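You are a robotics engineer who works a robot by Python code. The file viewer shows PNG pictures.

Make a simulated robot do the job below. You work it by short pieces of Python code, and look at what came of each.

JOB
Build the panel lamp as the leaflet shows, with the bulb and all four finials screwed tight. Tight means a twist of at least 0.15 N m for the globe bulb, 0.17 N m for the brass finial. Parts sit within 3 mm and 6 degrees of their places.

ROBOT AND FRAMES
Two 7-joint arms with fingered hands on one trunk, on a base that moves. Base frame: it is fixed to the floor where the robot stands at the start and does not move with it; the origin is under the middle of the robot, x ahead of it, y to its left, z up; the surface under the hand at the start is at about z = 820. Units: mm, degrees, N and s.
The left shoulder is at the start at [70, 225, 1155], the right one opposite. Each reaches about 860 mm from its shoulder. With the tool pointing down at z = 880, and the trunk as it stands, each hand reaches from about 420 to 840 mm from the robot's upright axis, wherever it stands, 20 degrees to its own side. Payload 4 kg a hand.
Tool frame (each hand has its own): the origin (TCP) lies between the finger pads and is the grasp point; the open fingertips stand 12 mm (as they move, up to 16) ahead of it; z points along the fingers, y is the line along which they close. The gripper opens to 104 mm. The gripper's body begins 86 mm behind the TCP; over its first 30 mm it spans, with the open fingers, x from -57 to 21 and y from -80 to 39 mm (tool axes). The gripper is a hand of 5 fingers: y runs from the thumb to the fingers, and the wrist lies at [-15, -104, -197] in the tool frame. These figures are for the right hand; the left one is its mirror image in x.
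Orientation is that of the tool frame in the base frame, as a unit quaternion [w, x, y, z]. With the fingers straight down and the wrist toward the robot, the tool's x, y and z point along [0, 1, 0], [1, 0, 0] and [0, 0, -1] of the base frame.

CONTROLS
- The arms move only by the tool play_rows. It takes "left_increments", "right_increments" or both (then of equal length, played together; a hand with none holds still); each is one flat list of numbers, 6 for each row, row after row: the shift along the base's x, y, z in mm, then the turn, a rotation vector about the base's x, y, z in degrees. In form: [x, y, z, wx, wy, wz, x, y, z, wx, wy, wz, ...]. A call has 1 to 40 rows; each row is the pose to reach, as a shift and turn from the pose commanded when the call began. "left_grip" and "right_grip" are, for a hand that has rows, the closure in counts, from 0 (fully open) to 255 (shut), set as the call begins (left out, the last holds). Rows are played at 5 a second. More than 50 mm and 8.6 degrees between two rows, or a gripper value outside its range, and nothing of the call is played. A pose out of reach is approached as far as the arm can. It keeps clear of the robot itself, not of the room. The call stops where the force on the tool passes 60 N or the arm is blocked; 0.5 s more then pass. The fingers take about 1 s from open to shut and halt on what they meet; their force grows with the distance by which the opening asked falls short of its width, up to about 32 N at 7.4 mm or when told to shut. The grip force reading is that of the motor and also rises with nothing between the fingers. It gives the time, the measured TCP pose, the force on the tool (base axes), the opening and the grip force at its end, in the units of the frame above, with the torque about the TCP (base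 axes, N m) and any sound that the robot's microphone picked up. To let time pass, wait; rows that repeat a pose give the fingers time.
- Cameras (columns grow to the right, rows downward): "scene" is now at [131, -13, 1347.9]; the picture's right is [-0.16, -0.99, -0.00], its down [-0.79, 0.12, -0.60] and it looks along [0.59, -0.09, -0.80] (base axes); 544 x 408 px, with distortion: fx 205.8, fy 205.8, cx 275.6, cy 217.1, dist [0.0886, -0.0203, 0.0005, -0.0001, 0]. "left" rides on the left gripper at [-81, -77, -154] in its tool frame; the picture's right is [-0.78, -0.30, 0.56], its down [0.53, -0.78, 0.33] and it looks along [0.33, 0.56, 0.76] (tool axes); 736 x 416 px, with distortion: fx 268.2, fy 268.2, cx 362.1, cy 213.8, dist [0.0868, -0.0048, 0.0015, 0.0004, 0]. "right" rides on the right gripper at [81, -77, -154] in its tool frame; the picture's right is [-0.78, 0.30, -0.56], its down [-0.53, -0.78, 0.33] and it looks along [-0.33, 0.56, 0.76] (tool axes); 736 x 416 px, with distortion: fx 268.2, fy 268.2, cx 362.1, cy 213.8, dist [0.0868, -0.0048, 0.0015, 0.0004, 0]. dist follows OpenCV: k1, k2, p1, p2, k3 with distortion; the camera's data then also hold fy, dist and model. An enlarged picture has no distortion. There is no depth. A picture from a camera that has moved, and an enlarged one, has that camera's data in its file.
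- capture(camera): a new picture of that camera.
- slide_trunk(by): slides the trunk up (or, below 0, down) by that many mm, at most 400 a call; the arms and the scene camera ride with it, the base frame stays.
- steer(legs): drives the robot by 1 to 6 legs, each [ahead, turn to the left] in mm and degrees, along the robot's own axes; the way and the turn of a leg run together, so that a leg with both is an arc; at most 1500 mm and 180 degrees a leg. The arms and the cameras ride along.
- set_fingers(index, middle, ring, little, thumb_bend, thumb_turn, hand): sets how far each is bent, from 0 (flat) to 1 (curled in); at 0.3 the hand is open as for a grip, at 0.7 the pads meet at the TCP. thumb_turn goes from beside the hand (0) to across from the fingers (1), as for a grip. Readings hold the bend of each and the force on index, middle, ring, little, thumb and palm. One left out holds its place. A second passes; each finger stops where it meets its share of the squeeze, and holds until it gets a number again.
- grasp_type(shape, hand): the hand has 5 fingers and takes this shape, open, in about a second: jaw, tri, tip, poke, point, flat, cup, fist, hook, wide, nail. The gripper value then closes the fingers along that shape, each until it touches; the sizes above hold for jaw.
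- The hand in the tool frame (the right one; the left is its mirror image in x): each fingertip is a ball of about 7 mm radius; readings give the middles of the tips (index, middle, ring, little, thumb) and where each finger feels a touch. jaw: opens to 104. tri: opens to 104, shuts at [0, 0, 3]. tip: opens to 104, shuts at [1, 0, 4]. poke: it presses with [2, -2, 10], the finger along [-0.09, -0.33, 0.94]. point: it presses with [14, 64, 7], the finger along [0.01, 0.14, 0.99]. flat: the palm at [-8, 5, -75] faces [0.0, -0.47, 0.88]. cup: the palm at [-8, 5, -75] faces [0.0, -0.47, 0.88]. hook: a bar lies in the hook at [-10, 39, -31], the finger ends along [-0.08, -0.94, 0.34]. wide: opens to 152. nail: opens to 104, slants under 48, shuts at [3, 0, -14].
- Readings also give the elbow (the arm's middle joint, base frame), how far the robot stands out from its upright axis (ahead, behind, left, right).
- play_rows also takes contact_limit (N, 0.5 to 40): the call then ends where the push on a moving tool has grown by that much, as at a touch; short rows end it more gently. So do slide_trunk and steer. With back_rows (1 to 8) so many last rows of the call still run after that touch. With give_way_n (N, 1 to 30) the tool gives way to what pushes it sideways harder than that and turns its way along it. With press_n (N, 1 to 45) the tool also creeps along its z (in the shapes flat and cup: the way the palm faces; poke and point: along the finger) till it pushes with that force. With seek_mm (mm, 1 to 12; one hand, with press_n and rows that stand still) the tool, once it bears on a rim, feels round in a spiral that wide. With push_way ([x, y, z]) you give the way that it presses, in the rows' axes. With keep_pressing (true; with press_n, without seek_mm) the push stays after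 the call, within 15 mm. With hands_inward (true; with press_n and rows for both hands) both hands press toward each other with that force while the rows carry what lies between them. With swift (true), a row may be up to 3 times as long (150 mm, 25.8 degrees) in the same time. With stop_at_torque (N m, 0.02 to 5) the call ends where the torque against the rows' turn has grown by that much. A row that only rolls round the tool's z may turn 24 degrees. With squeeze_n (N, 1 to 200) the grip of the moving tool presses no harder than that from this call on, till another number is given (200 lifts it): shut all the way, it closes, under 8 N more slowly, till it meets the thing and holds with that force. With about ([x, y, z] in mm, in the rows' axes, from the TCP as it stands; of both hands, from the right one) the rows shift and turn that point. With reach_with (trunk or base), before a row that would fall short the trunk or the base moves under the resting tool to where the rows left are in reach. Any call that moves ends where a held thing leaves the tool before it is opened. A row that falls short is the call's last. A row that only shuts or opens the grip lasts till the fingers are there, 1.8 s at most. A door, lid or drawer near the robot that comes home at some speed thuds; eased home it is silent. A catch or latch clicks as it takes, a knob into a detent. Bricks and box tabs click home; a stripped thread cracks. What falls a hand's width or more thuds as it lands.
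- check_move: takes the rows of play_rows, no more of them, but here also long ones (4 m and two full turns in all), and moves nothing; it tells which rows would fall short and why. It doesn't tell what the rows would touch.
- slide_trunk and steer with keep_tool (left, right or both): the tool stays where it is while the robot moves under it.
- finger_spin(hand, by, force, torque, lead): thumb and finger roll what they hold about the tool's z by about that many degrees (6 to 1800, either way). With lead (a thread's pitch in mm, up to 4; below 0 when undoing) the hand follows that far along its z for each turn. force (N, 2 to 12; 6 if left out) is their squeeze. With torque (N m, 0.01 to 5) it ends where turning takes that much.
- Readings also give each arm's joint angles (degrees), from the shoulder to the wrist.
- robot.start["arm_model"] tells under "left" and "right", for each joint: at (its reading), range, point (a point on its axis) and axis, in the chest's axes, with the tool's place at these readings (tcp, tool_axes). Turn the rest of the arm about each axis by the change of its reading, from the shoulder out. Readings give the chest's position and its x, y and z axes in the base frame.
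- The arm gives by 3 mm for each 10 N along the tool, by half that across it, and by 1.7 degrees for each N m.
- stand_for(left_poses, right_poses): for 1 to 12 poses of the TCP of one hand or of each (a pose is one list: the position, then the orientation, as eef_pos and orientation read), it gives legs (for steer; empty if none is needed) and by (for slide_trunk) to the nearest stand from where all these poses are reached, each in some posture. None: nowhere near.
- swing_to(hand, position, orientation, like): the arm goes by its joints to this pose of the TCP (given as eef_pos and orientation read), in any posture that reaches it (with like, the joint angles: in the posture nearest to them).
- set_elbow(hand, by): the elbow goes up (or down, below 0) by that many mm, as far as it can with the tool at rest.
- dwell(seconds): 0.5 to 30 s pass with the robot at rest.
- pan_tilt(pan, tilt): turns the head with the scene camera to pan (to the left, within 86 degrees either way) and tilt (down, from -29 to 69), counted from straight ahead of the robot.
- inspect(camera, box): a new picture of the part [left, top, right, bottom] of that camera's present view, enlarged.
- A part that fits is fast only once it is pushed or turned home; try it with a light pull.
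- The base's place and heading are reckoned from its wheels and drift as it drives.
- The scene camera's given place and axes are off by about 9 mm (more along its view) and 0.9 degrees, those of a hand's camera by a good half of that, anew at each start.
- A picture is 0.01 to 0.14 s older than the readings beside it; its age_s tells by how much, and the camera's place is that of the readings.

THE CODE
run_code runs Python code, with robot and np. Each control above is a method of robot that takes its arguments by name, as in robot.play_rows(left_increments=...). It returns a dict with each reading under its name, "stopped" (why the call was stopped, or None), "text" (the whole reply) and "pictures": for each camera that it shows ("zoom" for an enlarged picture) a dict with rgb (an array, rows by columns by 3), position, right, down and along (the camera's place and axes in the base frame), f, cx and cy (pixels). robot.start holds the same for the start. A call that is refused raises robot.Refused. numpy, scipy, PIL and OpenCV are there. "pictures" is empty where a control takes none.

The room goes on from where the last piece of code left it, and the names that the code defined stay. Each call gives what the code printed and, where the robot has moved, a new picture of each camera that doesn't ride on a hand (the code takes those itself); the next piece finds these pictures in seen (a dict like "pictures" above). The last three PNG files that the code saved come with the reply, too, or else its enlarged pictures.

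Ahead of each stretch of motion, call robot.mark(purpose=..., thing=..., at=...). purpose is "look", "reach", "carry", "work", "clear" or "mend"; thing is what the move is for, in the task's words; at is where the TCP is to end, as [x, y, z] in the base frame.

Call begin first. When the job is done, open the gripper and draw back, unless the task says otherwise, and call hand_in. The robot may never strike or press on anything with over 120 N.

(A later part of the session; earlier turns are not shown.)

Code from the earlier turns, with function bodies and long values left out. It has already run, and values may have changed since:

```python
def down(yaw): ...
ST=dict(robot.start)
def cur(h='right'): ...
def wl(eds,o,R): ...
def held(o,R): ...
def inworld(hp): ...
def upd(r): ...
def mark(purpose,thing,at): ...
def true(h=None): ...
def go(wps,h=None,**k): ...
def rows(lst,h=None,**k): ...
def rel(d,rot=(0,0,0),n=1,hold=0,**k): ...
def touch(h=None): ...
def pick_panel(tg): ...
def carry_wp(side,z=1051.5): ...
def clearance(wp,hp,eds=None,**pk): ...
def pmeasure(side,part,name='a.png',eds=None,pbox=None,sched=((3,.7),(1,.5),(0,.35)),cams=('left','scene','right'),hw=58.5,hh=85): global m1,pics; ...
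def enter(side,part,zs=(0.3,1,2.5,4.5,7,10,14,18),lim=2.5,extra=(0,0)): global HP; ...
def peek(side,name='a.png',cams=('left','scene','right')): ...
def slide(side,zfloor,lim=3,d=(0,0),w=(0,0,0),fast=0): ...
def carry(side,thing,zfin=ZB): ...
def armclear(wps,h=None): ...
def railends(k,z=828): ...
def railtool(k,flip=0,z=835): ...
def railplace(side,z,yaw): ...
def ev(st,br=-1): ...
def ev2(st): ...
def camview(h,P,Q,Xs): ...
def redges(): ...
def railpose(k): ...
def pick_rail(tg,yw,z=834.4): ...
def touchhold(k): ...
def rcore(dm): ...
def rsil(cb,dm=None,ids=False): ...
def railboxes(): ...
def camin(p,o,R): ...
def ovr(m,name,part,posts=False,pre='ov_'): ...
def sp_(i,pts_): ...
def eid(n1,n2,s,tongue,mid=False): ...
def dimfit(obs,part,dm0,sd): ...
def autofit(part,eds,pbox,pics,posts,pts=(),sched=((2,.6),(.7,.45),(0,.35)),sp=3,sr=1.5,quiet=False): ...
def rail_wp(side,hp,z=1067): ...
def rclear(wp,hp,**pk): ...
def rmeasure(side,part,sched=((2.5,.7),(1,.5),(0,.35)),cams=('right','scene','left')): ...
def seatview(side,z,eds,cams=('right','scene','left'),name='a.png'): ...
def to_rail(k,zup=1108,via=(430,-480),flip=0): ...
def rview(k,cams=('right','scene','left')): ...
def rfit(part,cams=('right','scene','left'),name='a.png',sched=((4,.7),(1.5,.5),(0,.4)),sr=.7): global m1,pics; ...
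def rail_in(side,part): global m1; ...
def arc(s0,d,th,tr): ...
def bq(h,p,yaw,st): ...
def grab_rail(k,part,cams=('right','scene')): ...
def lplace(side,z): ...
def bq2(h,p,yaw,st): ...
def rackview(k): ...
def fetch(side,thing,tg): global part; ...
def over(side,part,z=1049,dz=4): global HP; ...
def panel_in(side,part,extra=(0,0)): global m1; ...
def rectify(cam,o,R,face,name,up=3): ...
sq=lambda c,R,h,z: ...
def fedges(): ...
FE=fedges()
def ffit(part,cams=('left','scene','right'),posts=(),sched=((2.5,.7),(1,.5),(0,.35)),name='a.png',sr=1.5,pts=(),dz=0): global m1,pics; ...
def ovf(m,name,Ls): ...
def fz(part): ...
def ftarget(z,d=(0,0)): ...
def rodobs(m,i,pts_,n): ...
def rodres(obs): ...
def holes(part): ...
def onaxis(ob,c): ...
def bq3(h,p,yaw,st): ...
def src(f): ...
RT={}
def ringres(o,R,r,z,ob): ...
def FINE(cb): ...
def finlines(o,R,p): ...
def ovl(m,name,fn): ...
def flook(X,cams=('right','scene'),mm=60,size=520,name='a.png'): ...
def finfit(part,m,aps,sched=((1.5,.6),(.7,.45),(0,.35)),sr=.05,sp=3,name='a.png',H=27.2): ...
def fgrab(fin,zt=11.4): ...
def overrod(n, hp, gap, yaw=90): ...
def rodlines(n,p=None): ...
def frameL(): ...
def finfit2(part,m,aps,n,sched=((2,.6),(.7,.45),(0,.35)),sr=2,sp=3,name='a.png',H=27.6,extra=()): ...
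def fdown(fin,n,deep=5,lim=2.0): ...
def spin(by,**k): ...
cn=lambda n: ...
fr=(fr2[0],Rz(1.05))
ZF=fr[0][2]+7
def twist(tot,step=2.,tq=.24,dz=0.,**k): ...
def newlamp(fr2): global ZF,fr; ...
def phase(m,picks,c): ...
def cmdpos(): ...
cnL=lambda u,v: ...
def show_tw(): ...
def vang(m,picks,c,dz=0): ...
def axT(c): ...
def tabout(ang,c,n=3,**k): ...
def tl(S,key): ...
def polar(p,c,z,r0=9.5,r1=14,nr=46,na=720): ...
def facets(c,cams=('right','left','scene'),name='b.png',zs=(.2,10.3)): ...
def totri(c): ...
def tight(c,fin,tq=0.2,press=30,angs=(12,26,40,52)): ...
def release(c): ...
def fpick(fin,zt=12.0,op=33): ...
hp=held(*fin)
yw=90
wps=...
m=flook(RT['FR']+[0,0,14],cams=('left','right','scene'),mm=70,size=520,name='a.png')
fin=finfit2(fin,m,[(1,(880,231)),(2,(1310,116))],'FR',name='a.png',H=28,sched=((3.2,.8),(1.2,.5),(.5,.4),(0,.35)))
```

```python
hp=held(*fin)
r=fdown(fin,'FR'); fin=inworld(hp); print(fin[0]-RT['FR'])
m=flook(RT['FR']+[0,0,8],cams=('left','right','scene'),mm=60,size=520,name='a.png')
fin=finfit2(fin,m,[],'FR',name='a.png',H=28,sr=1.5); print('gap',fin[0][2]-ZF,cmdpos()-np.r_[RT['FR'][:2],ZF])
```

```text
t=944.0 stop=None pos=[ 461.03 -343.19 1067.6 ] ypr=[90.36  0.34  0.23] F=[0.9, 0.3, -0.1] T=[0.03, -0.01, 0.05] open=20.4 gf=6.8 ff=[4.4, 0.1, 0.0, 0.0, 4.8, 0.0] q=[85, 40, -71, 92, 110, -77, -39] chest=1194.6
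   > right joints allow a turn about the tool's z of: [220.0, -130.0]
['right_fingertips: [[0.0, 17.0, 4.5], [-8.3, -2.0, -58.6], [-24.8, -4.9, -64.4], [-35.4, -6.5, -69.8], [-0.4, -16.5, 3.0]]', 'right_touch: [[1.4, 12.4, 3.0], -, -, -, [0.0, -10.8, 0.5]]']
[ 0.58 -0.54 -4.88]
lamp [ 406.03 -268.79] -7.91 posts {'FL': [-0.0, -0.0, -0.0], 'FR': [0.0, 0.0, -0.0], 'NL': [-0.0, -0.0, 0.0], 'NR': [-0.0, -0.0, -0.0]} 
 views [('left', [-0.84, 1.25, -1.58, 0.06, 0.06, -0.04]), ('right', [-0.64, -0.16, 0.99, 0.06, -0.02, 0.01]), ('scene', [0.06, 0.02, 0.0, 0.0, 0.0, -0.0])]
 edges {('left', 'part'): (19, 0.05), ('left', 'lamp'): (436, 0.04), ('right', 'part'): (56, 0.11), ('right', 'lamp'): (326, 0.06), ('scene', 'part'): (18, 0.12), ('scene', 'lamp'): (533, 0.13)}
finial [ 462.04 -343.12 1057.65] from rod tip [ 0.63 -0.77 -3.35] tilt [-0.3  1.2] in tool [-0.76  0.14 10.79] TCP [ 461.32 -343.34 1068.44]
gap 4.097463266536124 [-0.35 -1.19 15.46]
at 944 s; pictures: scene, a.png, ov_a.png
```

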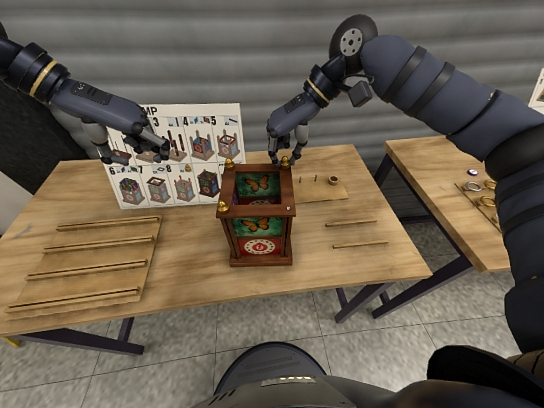

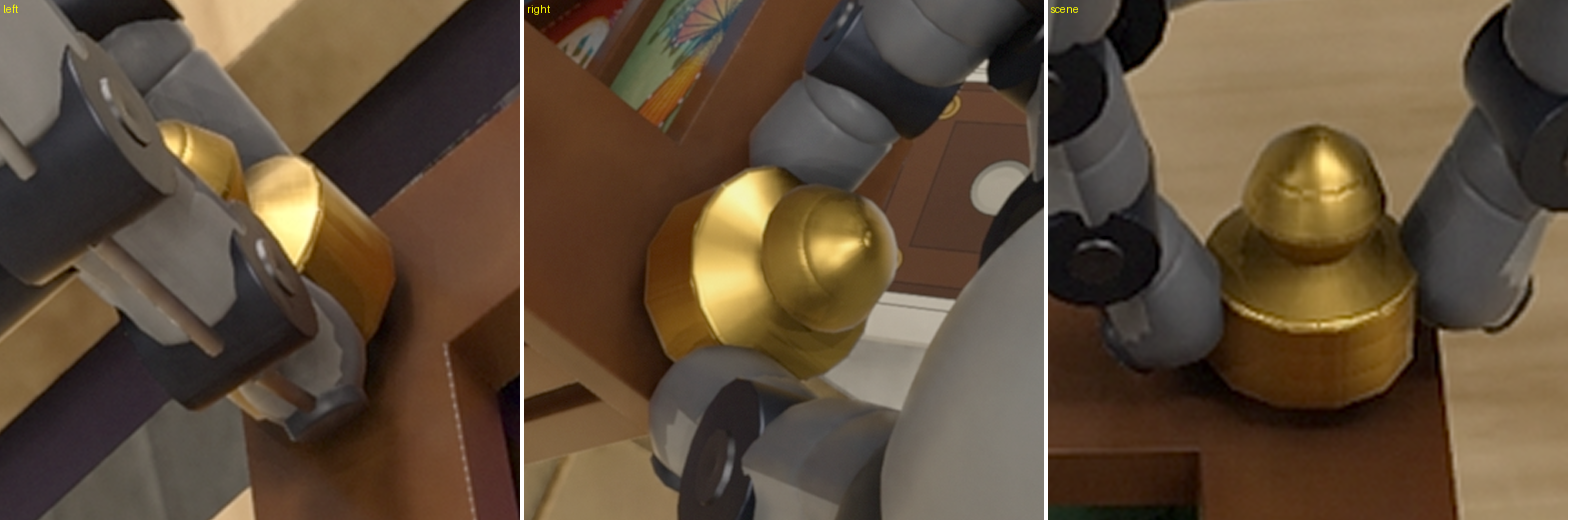

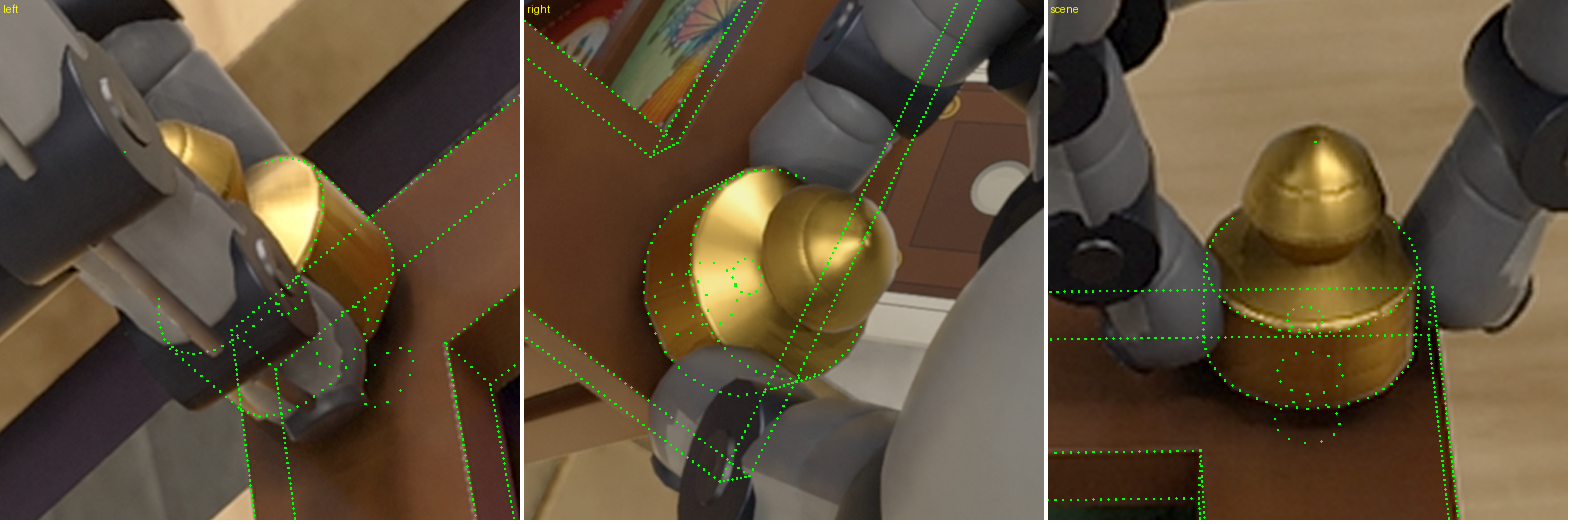

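```python
mark('work','brass finial',np.r_[RT['FR'][:2],ZF+13])
r=spin(1000,force=6,lead=0.55)
m=flook(RT['FR']+[0,0,6],cams=('left','right','scene'),mm=60,size=520,name='a.png')
fin=finfit2((np.r_[fin[0][:2],ZF+1],np.eye(3)),m,[],'FR',name='a.png',H=28,sr=.7); print('gap',fin[0][2]-ZF)
```

```text
t=989.8 stop=None pos=[ 460.43 -342.78 1066.9 ] ypr=[90.36  0.23  0.23] F=[-0.1, -0.1, -0.6] T=[0.02, -0.02, 0.02] open=27.7 gf=0.0 ff=[0.0, 0.0, 0.0, 0.0, 0.1, 0.0] q=[85, 40, -71, 92, 110, -77, -39] chest=1194.6
   > fingers rolled: 1001.0
   > strokes: 23
['right_fingertips: [[5.1, 19.7, 4.3], [-8.1, -2.7, -51.0], [-23.6, -5.7, -57.9], [-36.5, -7.6, -64.6], [-5.3, -20.6, 3.7]]']
{'fingers rolled': 1001.0, 'strokes': 23} []
lamp [ 406.03 -268.79] -7.91 posts {'FL': [-0.0, -0.0, -0.0], 'FR': [0.0, 0.0, -0.0], 'NL': [-0.0, -0.0, 0.0], 'NR': [-0.0, -0.0, -0.0]} 
 views [('left', [-0.78, 1.15, -1.49, 0.09, 0.05, -0.04]), ('right', [-0.74, -0.95, 0.37, 0.12, 0.01, -0.02]), ('scene', [0.01, -0.08, 0.04, -0.0, 0.0, -0.01])]
 edges {('left', 'part'): (26, 0.14), ('left', 'lamp'): (443, 0.05), ('right', 'part'): (82, 0.1), ('right', 'lamp'): (334, 0.07), ('scene', 'part'): (26, 0.22), ('scene', 'lamp'): (532, 0.13)}
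finial [ 461.91 -343.1  1054.93] from rod tip [ 0.51 -0.75 -6.07] tilt [-0.1  0.8] in tool [-1.39  0.09 12.22] TCP [ 460.56 -343.28 1067.16]
gap 1.3835275871354042
at 990 s; pictures: scene, a.png, ov_a.png
```

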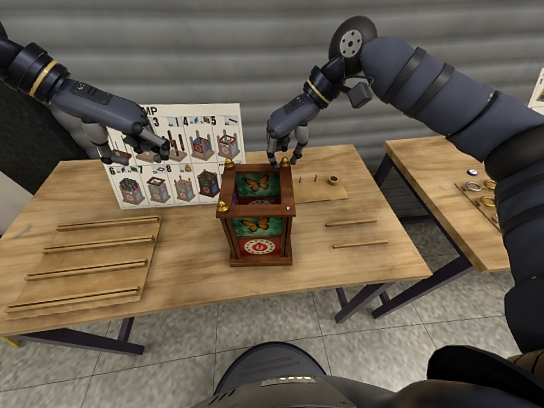

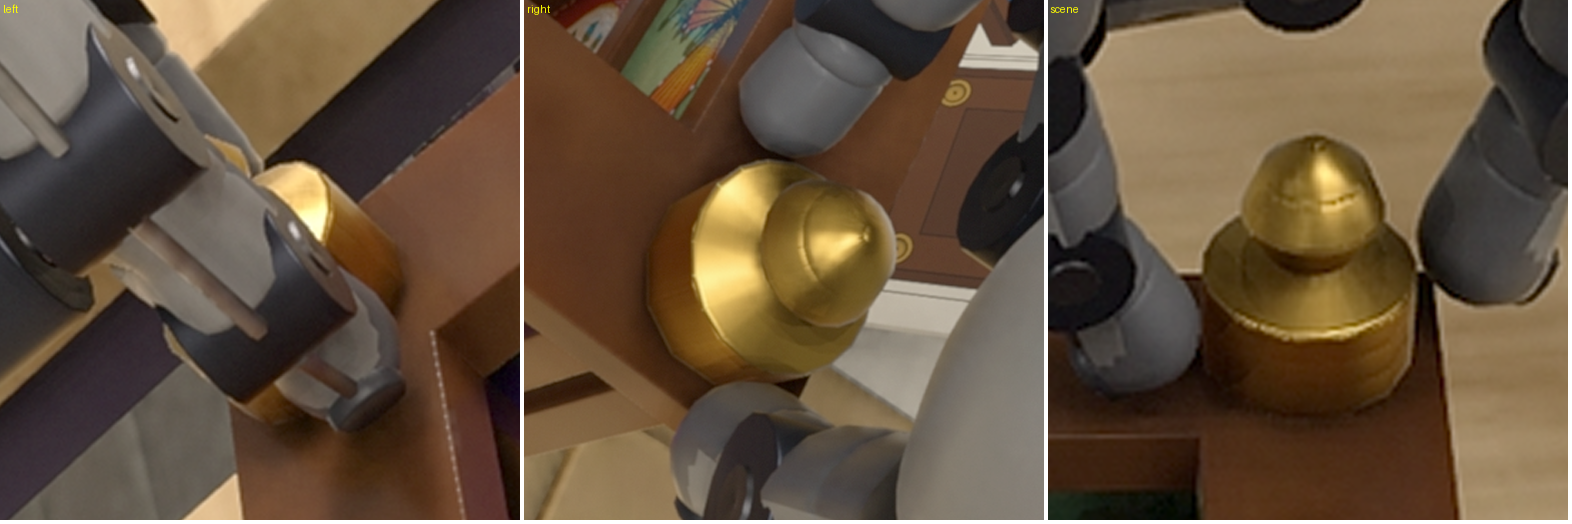

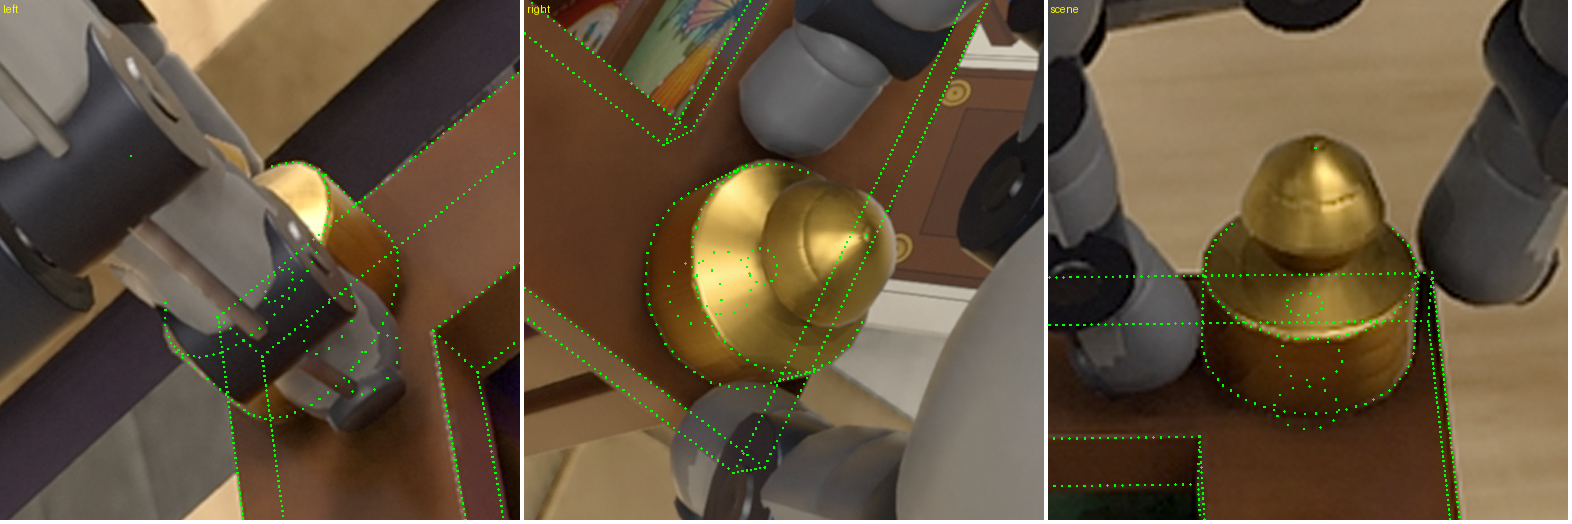

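```python
r=spin(370,force=7,lead=0.2)
m=flook(RT['FR']+[0,0,6],cams=('left','right','scene'),mm=60,size=520,name='a.png')
fin=finfit2((np.r_[fin[0][:2],ZF+.4],np.eye(3)),m,[],'FR',name='a.png',H=28,sr=.4); print('gap',fin[0][2]-ZF)
facets(np.r_[fin[0]],cams=('right','scene'))
```

```text
t=1014.6 stop=None pos=[ 461.52 -343.89 1067.4 ] ypr=[90.36  0.23  0.23] F=[1.0, -0.1, 1.1] T=[-0.01, 0.02, 0.0] open=28.3 gf=0.1 ff=[0.0, 0.0, 0.0, 0.1, 0.0, 0.0] q=[85, 40, -71, 92, 110, -77, -39] chest=1194.6
   > fingers rolled: 370.0
   > strokes: 11
['right_fingertips: [[4.6, 21.2, 4.0], [-8.1, -2.7, -51.0], [-24.8, -6.8, -59.1], [-36.8, -6.1, -66.1], [-5.3, -20.6, 3.7]]']
{'fingers rolled': 370.0, 'strokes': 11} []
lamp [ 406.03 -268.79] -7.91 posts {'FL': [-0.0, -0.0, -0.0], 'FR': [0.0, 0.0, -0.0], 'NL': [-0.0, -0.0, 0.0], 'NR': [-0.0, -0.0, -0.0]} 
 views [('left', [-0.85, 1.23, -1.55, 0.05, 0.05, -0.04]), ('right', [-0.86, -0.38, 0.09, 0.07, -0.05, 0.04]), ('scene', [0.01, -0.05, 0.05, -0.0, -0.0, -0.0])]
 edges {('left', 'part'): (20, 0.22), ('left', 'lamp'): (434, 0.05), ('right', 'part'): (83, 0.13), ('right', 'lamp'): (345, 0.07), ('scene', 'part'): (26, 0.12), ('scene', 'lamp'): (532, 0.12)}
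finial [ 462.22 -342.82 1053.7 ] from rod tip [ 0.81 -0.48 -7.3 ] tilt [0.1 0.1] in tool [-1.65  0.65 14.05] TCP [ 460.64 -343.57 1067.76]
gap 0.15053116830631552
at 1015 s; pictures: scene, a.png, ov_a.png, b.png
```

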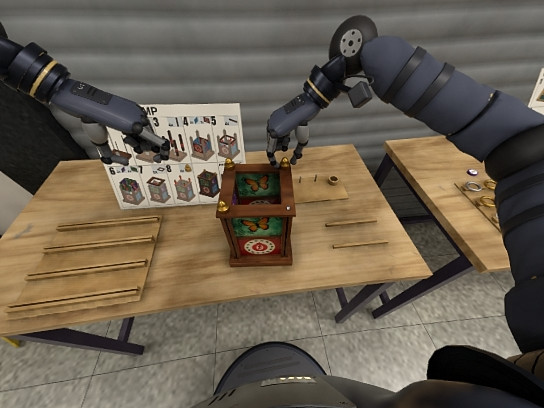

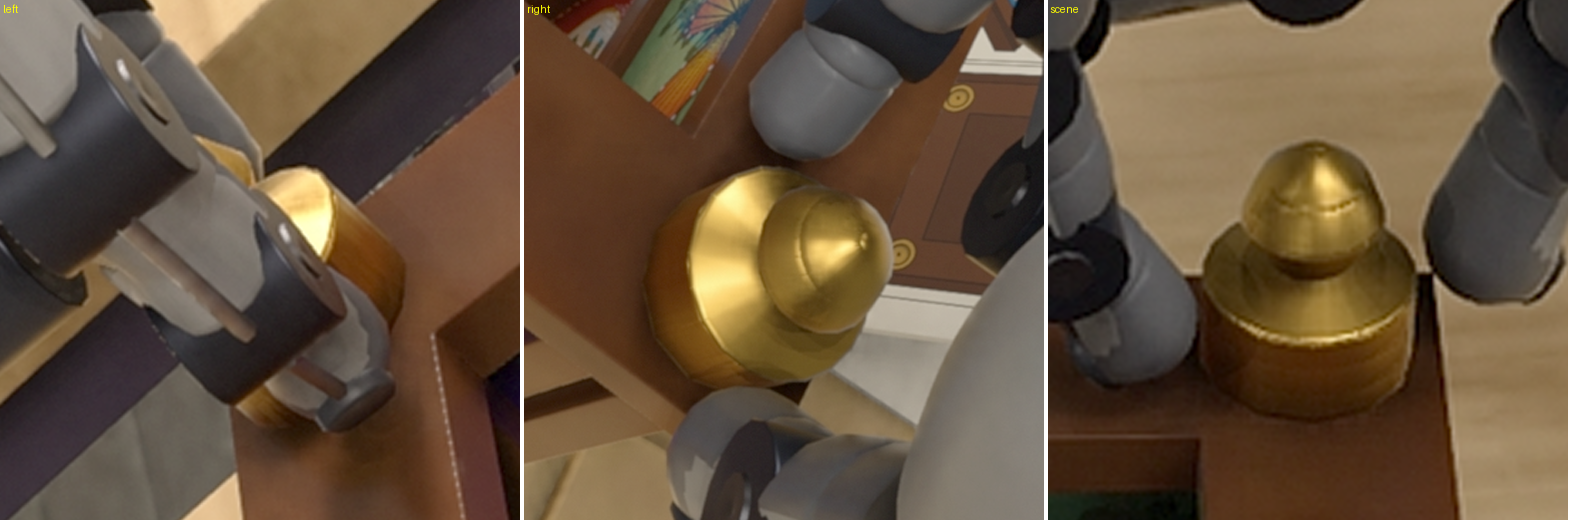

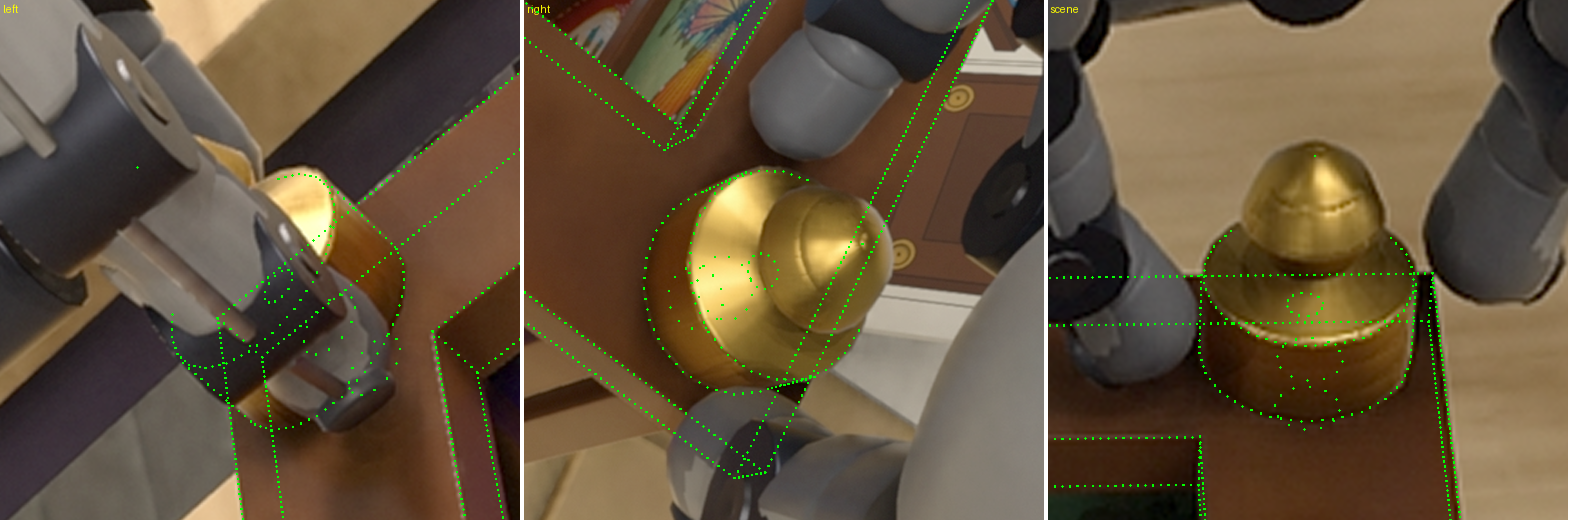

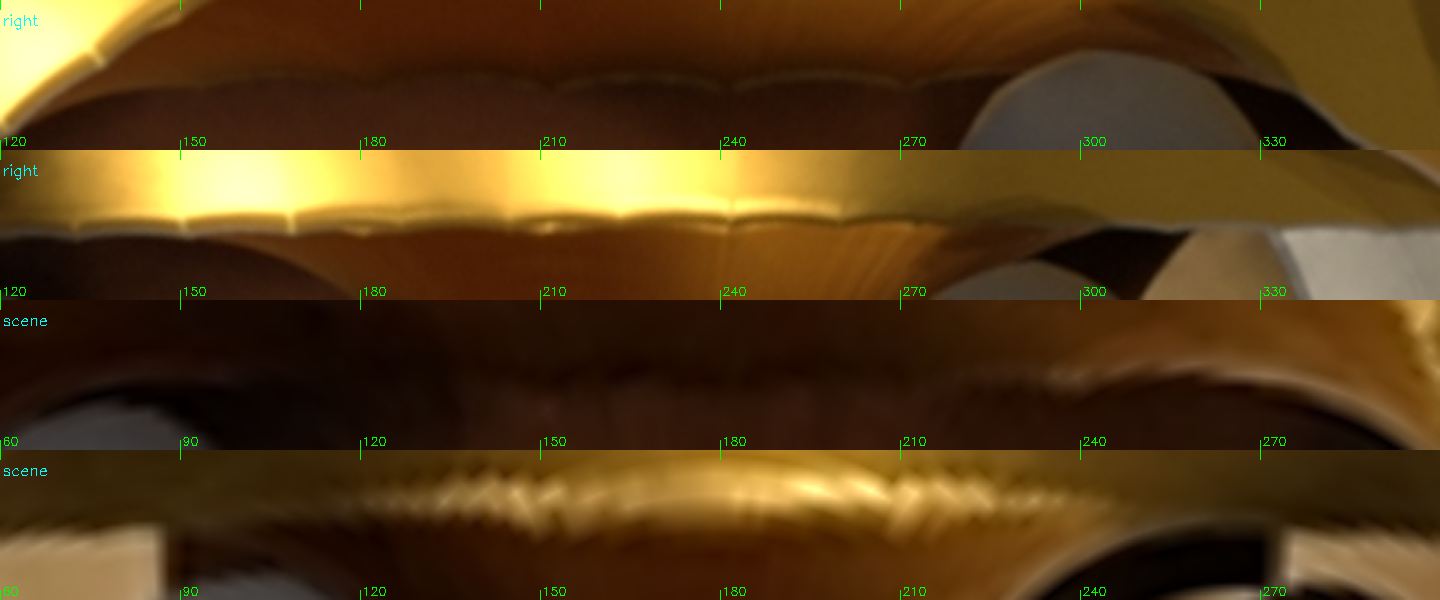

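```python
r=spin(70,force=9,lead=0.2)
facets(np.r_[fin[0]],cams=('right','scene'))
```

```text
t=1025.5 stop=None pos=[ 461.02 -343.79 1067.9 ] ypr=[90.36  0.23  0.23] F=[0.0, 0.5, 0.4] T=[0.01, 0.0, 0.0] open=25.8 gf=0.0 ff=[0.1, 0.0, 0.0, 0.0, 0.0, 0.0] q=[85, 40, -71, 92, 110, -77, -39] chest=1194.6
   > fingers rolled: 72.0
   > strokes: 4
['right_fingertips: [[4.6, 21.2, 4.0], [-8.5, -3.8, -51.4], [-24.6, -7.1, -57.6], [-36.0, -7.9, -64.3], [-5.3, -20.6, 3.7]]']
{'fingers rolled': 72.0, 'strokes': 4} []
at 1025 s; pictures: scene, b.png
```

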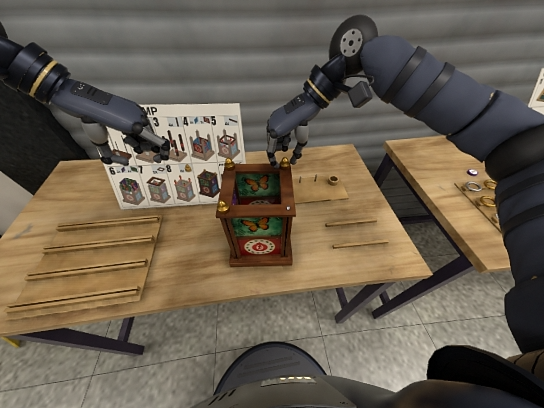

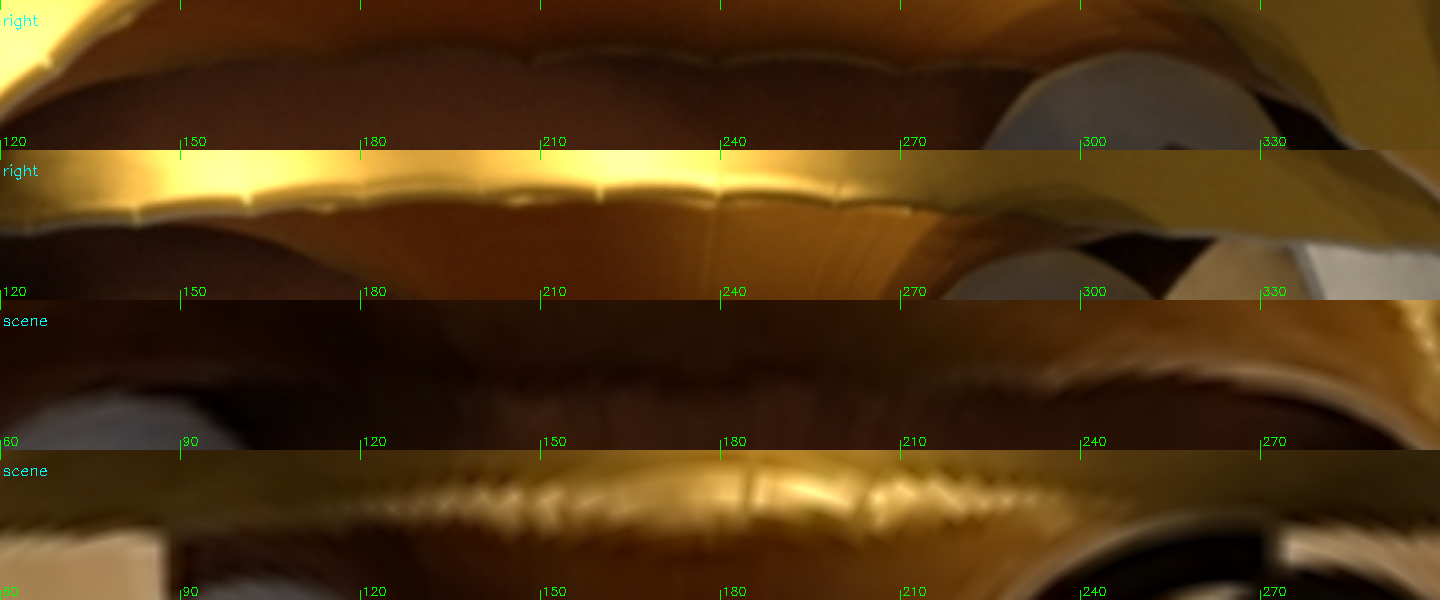

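```python
c=np.r_[fin[0][:2],ZF]
totri(c)
m=flook(c+[0,0,13],cams=('left','right','scene'),mm=60,size=520,name='a.png')
fin=finfit2((fin[0],np.eye(3)),m,[],'FR',name='a.png',H=28,sr=.2); print(cmdpos()-c)
facets(np.r_[fin[0]],cams=('right','scene'))
```

```text
[ 1.36  0.4  29.56]
t=1030.6 stop=None pos=[ 462.33 -343.4  1073.6 ] ypr=[90.36  0.23  0.23] F=[0.6, -0.3, 0.8] T=[0.0, -0.01, 0.04] open=29.5 gf=0.1 ff=[0.0, 0.1, 0.0, 0.0, 0.0, 0.0] q=[85, 40, -70, 92, 110, -78, -39] chest=1194.6
   > right joints allow a turn about the tool's z of: [220.0, -130.0]
lamp [ 406.03 -268.79] -7.91 posts {'FL': [-0.0, -0.0, -0.0], 'FR': [0.0, 0.0, -0.0], 'NL': [-0.0, -0.0, 0.0], 'NR': [-0.0, -0.0, -0.0]} 
 views [('left', [-0.84, 1.26, -1.53, 0.05, 0.04, -0.04]), ('right', [-0.32, -0.55, 0.7, 0.05, -0.04, 0.05]), ('scene', [0.03, -0.0, 0.04, -0.0, -0.0, -0.0])]
 edges {('left', 'part'): (20, 0.13), ('left', 'lamp'): (439, 0.05), ('right', 'part'): (82, 0.14), ('right', 'lamp'): (325, 0.06), ('scene', 'part'): (25, 0.12), ('scene', 'lamp'): (533, 0.13)}
finial [ 462.26 -342.79 1053.6 ] from rod tip [ 0.86 -0.44 -7.4 ] tilt [0. 0.] in tool [-1.13  0.43 19.96] TCP [ 461.2  -343.34 1073.57]
[ 0.19 -0.09 19.09]
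at 1031 s; pictures: scene, a.png, ov_a.png, b.png
```

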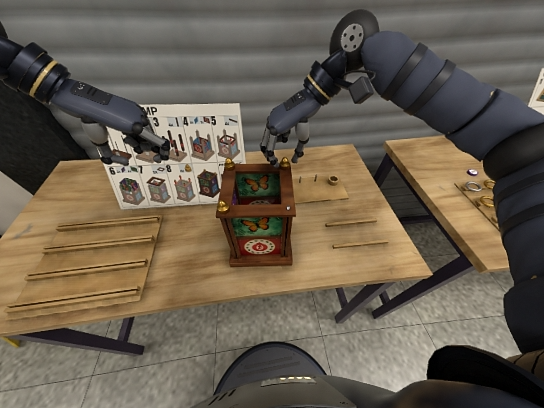

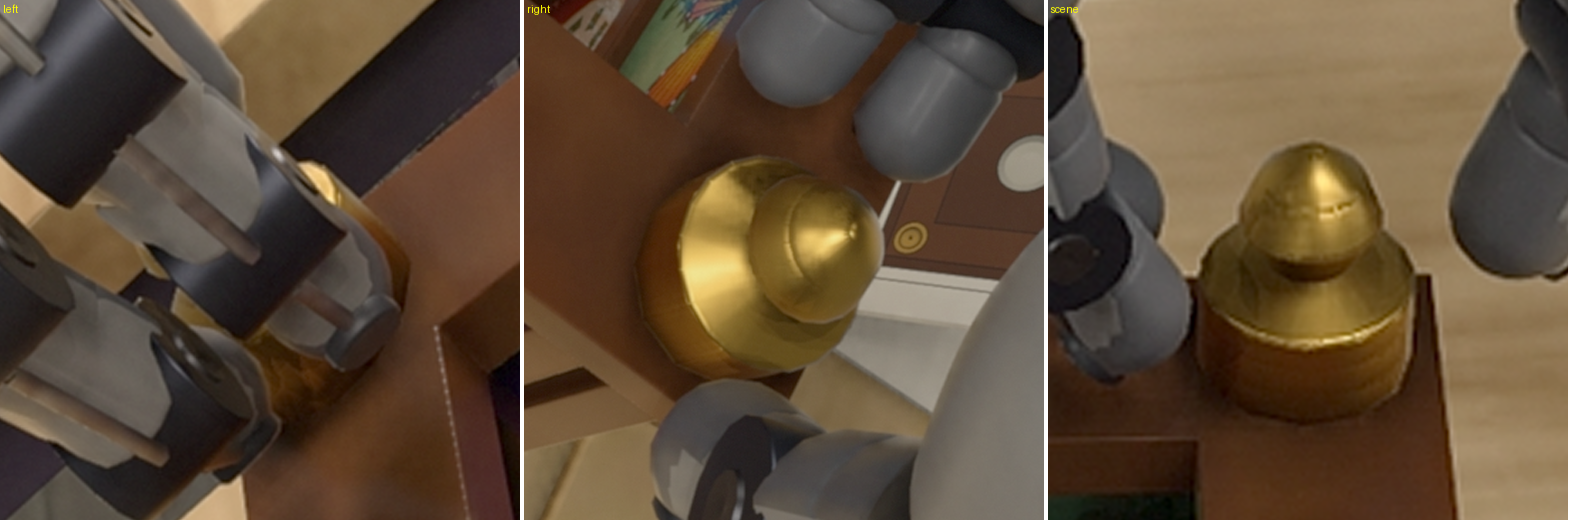

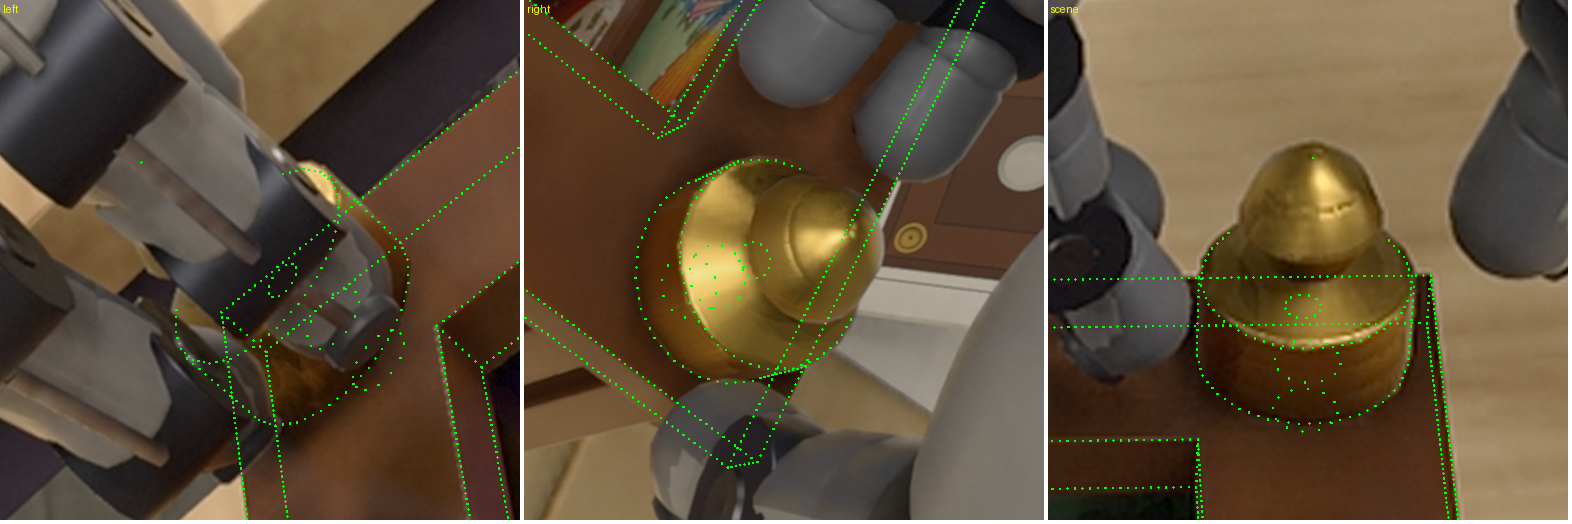

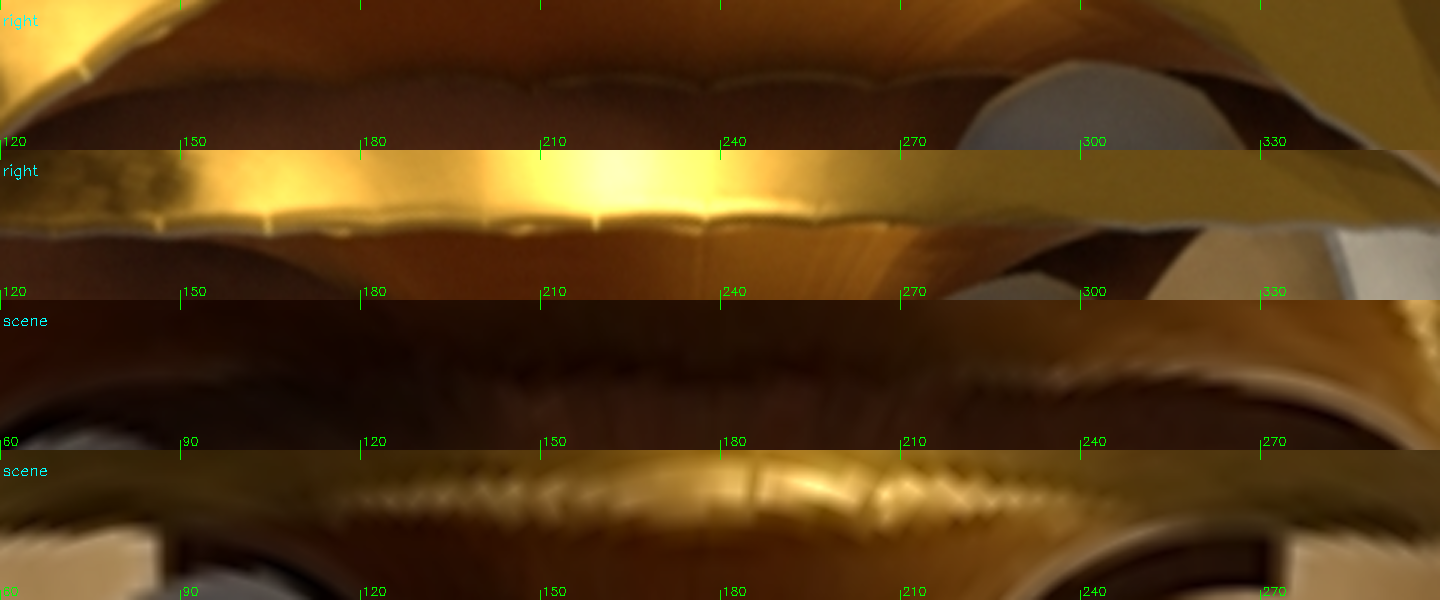

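```python
r=tight(c,fin,tq=0.22,press=32,angs=(12,26,40,54,66))
m=flook(c+[0,0,12],cams=('right','scene'),mm=60,size=520)
facets(np.r_[fin[0]],cams=('right','scene'))
```

```text
fix [ 1.1  1.4 -0.7] [-0.2 -0.2  0. ]
   yaw 90.36043023717014 pos [ 464.04 -341.82 1073.9 ] Tz 0.01 F [1.0, 0.5, 0.0] ff [0.8, 2.6, 0.0, 0.0, 3.2, 0.0] 
   tips [[8.3, 13.2, 4.2], [-8.6, 12.5, 4.4], [-0.1, -14.6, 3.5]] touch [[7.9, 9.6, 9.3], [-4.6, 9.0, 10.7], None, None, [1.5, -10.1, 4.2]] stop None
   yaw 90.13126186226368 pos [ 463.06 -340.81 1072.7 ] Tz -0.04 F [1.6, -1.7, 28.9] ff [10.9, 11.6, 0.1, 0.0, 23.9, 0.1] 
   tips [[9.4, 9.7, 2.8], [-9.6, 11.2, 3.5], [-1.4, -14.5, 3.0]] touch [[7.5, 8.5, 6.7], [-5.4, 8.1, 10.3], None, None, [0.4, -12.2, 5.4]] stop None
t=1034.4 stop=None pos=[ 462.  -336.8 1069.9] ypr=[24.65  0.5  -1.55] F=[-2.1, 1.0, 30.5] T=[0.04, -0.06, 0.21] open=9.4 gf=13.1 ff=[18.8, 13.3, 0.0, 0.1, 27.6, 0.1] q=[89, 44, -76, 115, 67, -76, 48] chest=1193.3
   > right joints allow a turn about the tool's z of: [160.0, -200.0]
   yaw 24.650379890847738 pos [ 462.  -336.8 1069.9] Tz 0.21 F [-2.1, 1.0, 30.5] ff [18.8, 13.3, 0.0, 0.1, 27.6, 0.1] 
   tips [[8.7, 5.4, 2.4], [-9.3, 12.7, 3.6], [-11.3, -11.6, 1.5]] touch [[6.3, 4.6, 7.7], [-6.9, 9.9, 7.1], None, None, [-8.4, -9.9, 2.6]] stop None
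[ 1.62  1.13 -1.32] [-0.22  6.02 16.35] 0.222
at 1034 s; pictures: scene, a.png, b.png
```

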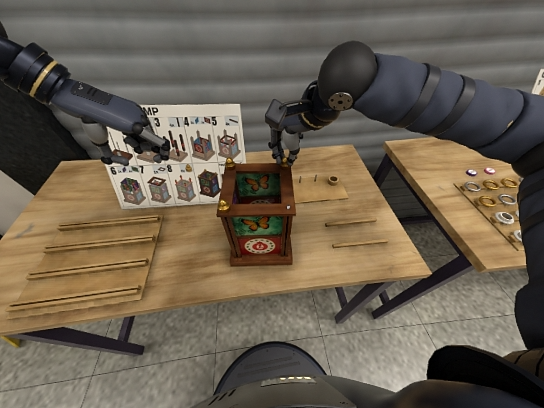

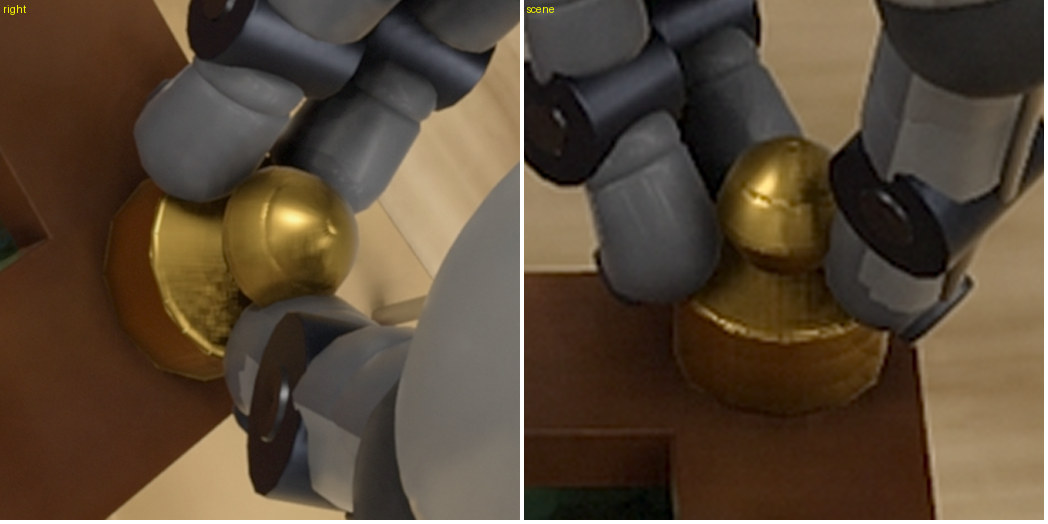

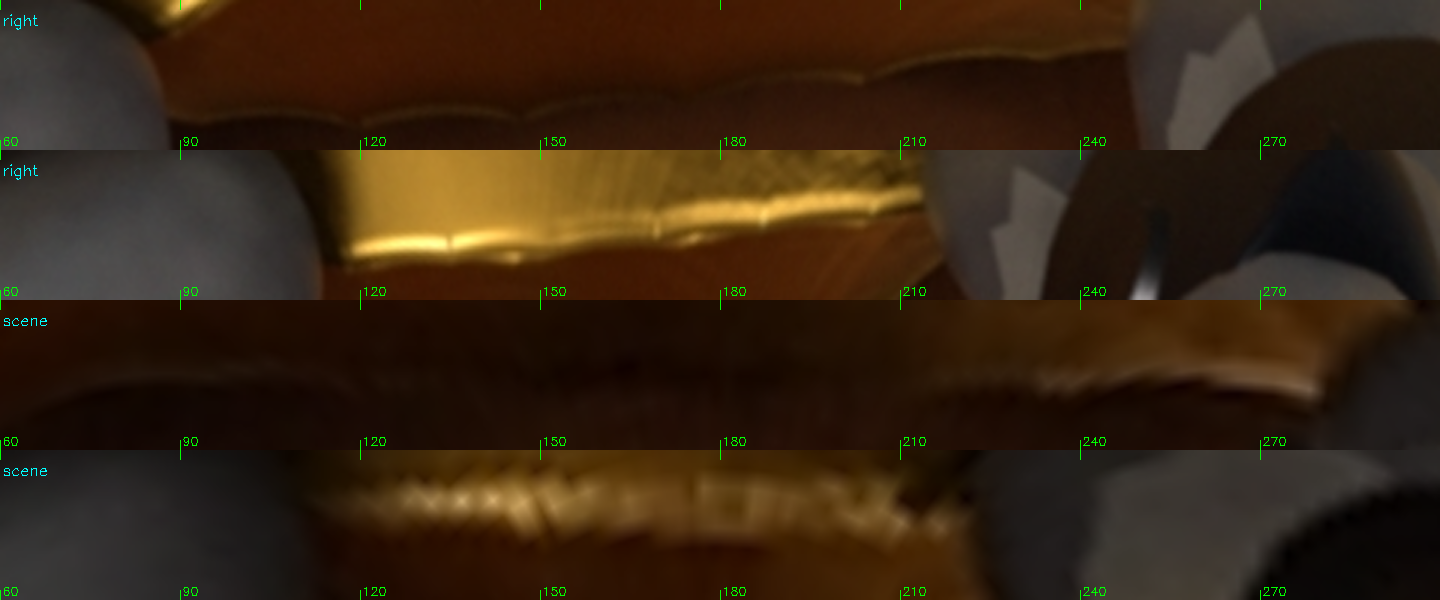

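```python
for k in range(2):
    upd(robot.dwell(seconds=0.5)); print(ST['t'],ST['right_wrist_torque'],ST['right_contact_force'],ST['right_finger forces'],axT(c))
```

```text
1034.9 [0.03, -0.1, 0.2] [-3.0, 2.0, 30.8] [19.1, 13.3, 0.1, 0.0, 27.1, 0.1] 0.217
1035.4 [0.03, -0.07, 0.21] [-1.3, 1.0, 31.8] [19.2, 13.2, 0.1, 0.0, 27.1, 0.0] 0.217
at 1035 s; pictures: scene
```

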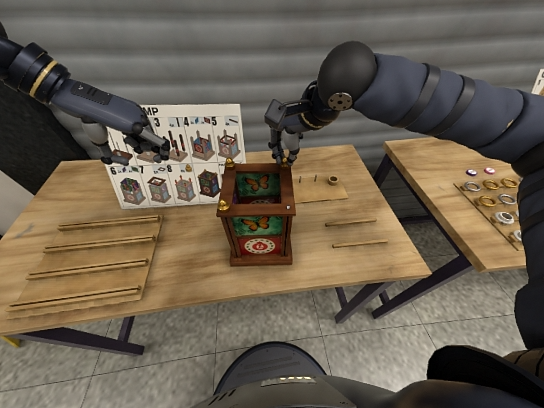

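```python
def unpress(c):
    mark('clear','brass finial',c+[0,0,48]); P=cur('right')[0]; d=np.r_[(P[:2]+c[:2])/2,ZF+18.5]-cmdpos(); print(d.round(1))
    rel(d,n=2,quiet=True); show_tw()
unpress(c); release(c)
fr2=ffit(fr,name='c.png')
m=flook(c+[0,0,13],cams=('left','right','scene'),mm=60,size=520,name='a.png')
```

```text
[-1.6  1.9 19.8]
   yaw 24.492234151044133 pos [ 462.75 -341.31 1072.4 ] Tz 0.07 F [1.2, -2.2, 0.5] ff [8.3, 8.5, 0.0, 0.0, 14.7, 0.0] 
   tips [[8.2, 6.8, 2.5], [-9.6, 10.8, 2.9], [-8.5, -11.8, 2.1]] touch [[5.5, 4.4, 6.9], [-5.8, 7.7, 8.4], None, None, [-4.4, -9.5, 2.2]] stop None
t=1038.6 stop=None pos=[ 462.64 -342.01 1101.4 ] ypr=[24.24 -0.06 -0.1 ] F=[0.5, 1.0, -0.1] T=[-0.01, -0.02, -0.02] open=51.9 gf=0.1 ff=[0.0, 0.0, 0.1, 0.1, 0.0, 0.1] q=[92, 43, -74, 114, 72, -80, 46] chest=1195.7
   > right joints allow a turn about the tool's z of: [160.0, -190.0]
lamp [ 406.03 -268.79] -7.91 posts {'FL': [-0.0, -0.0, -0.0], 'FR': [0.0, 0.0, -0.0], 'NL': [-0.0, -0.0, 0.0], 'NR': [-0.0, -0.0, -0.0]} 
 views [('left', [-0.74, 1.32, -1.68, 0.01, 0.05, -0.03]), ('right', [-0.22, 0.18, 0.53, 0.03, 0.01, 0.05]), ('scene', [0.06, -0.09, 0.07, -0.0, -0.01, -0.0])]
 edges {('left', 'part'): (607, 0.05), ('right', 'part'): (291, 0.08), ('scene', 'part'): (783, 0.13)}
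frame [ 405.91 -269.85 1046.49] [-0.05 -0.   -7.98] hold [ 90.07 -21.98  54.38]
part in lamp [   0.04   -1.07 1046.49] rot [-0.05 -0.   -0.07]
at 1039 s; pictures: scene, c.png, ov_c.png, a.png
```

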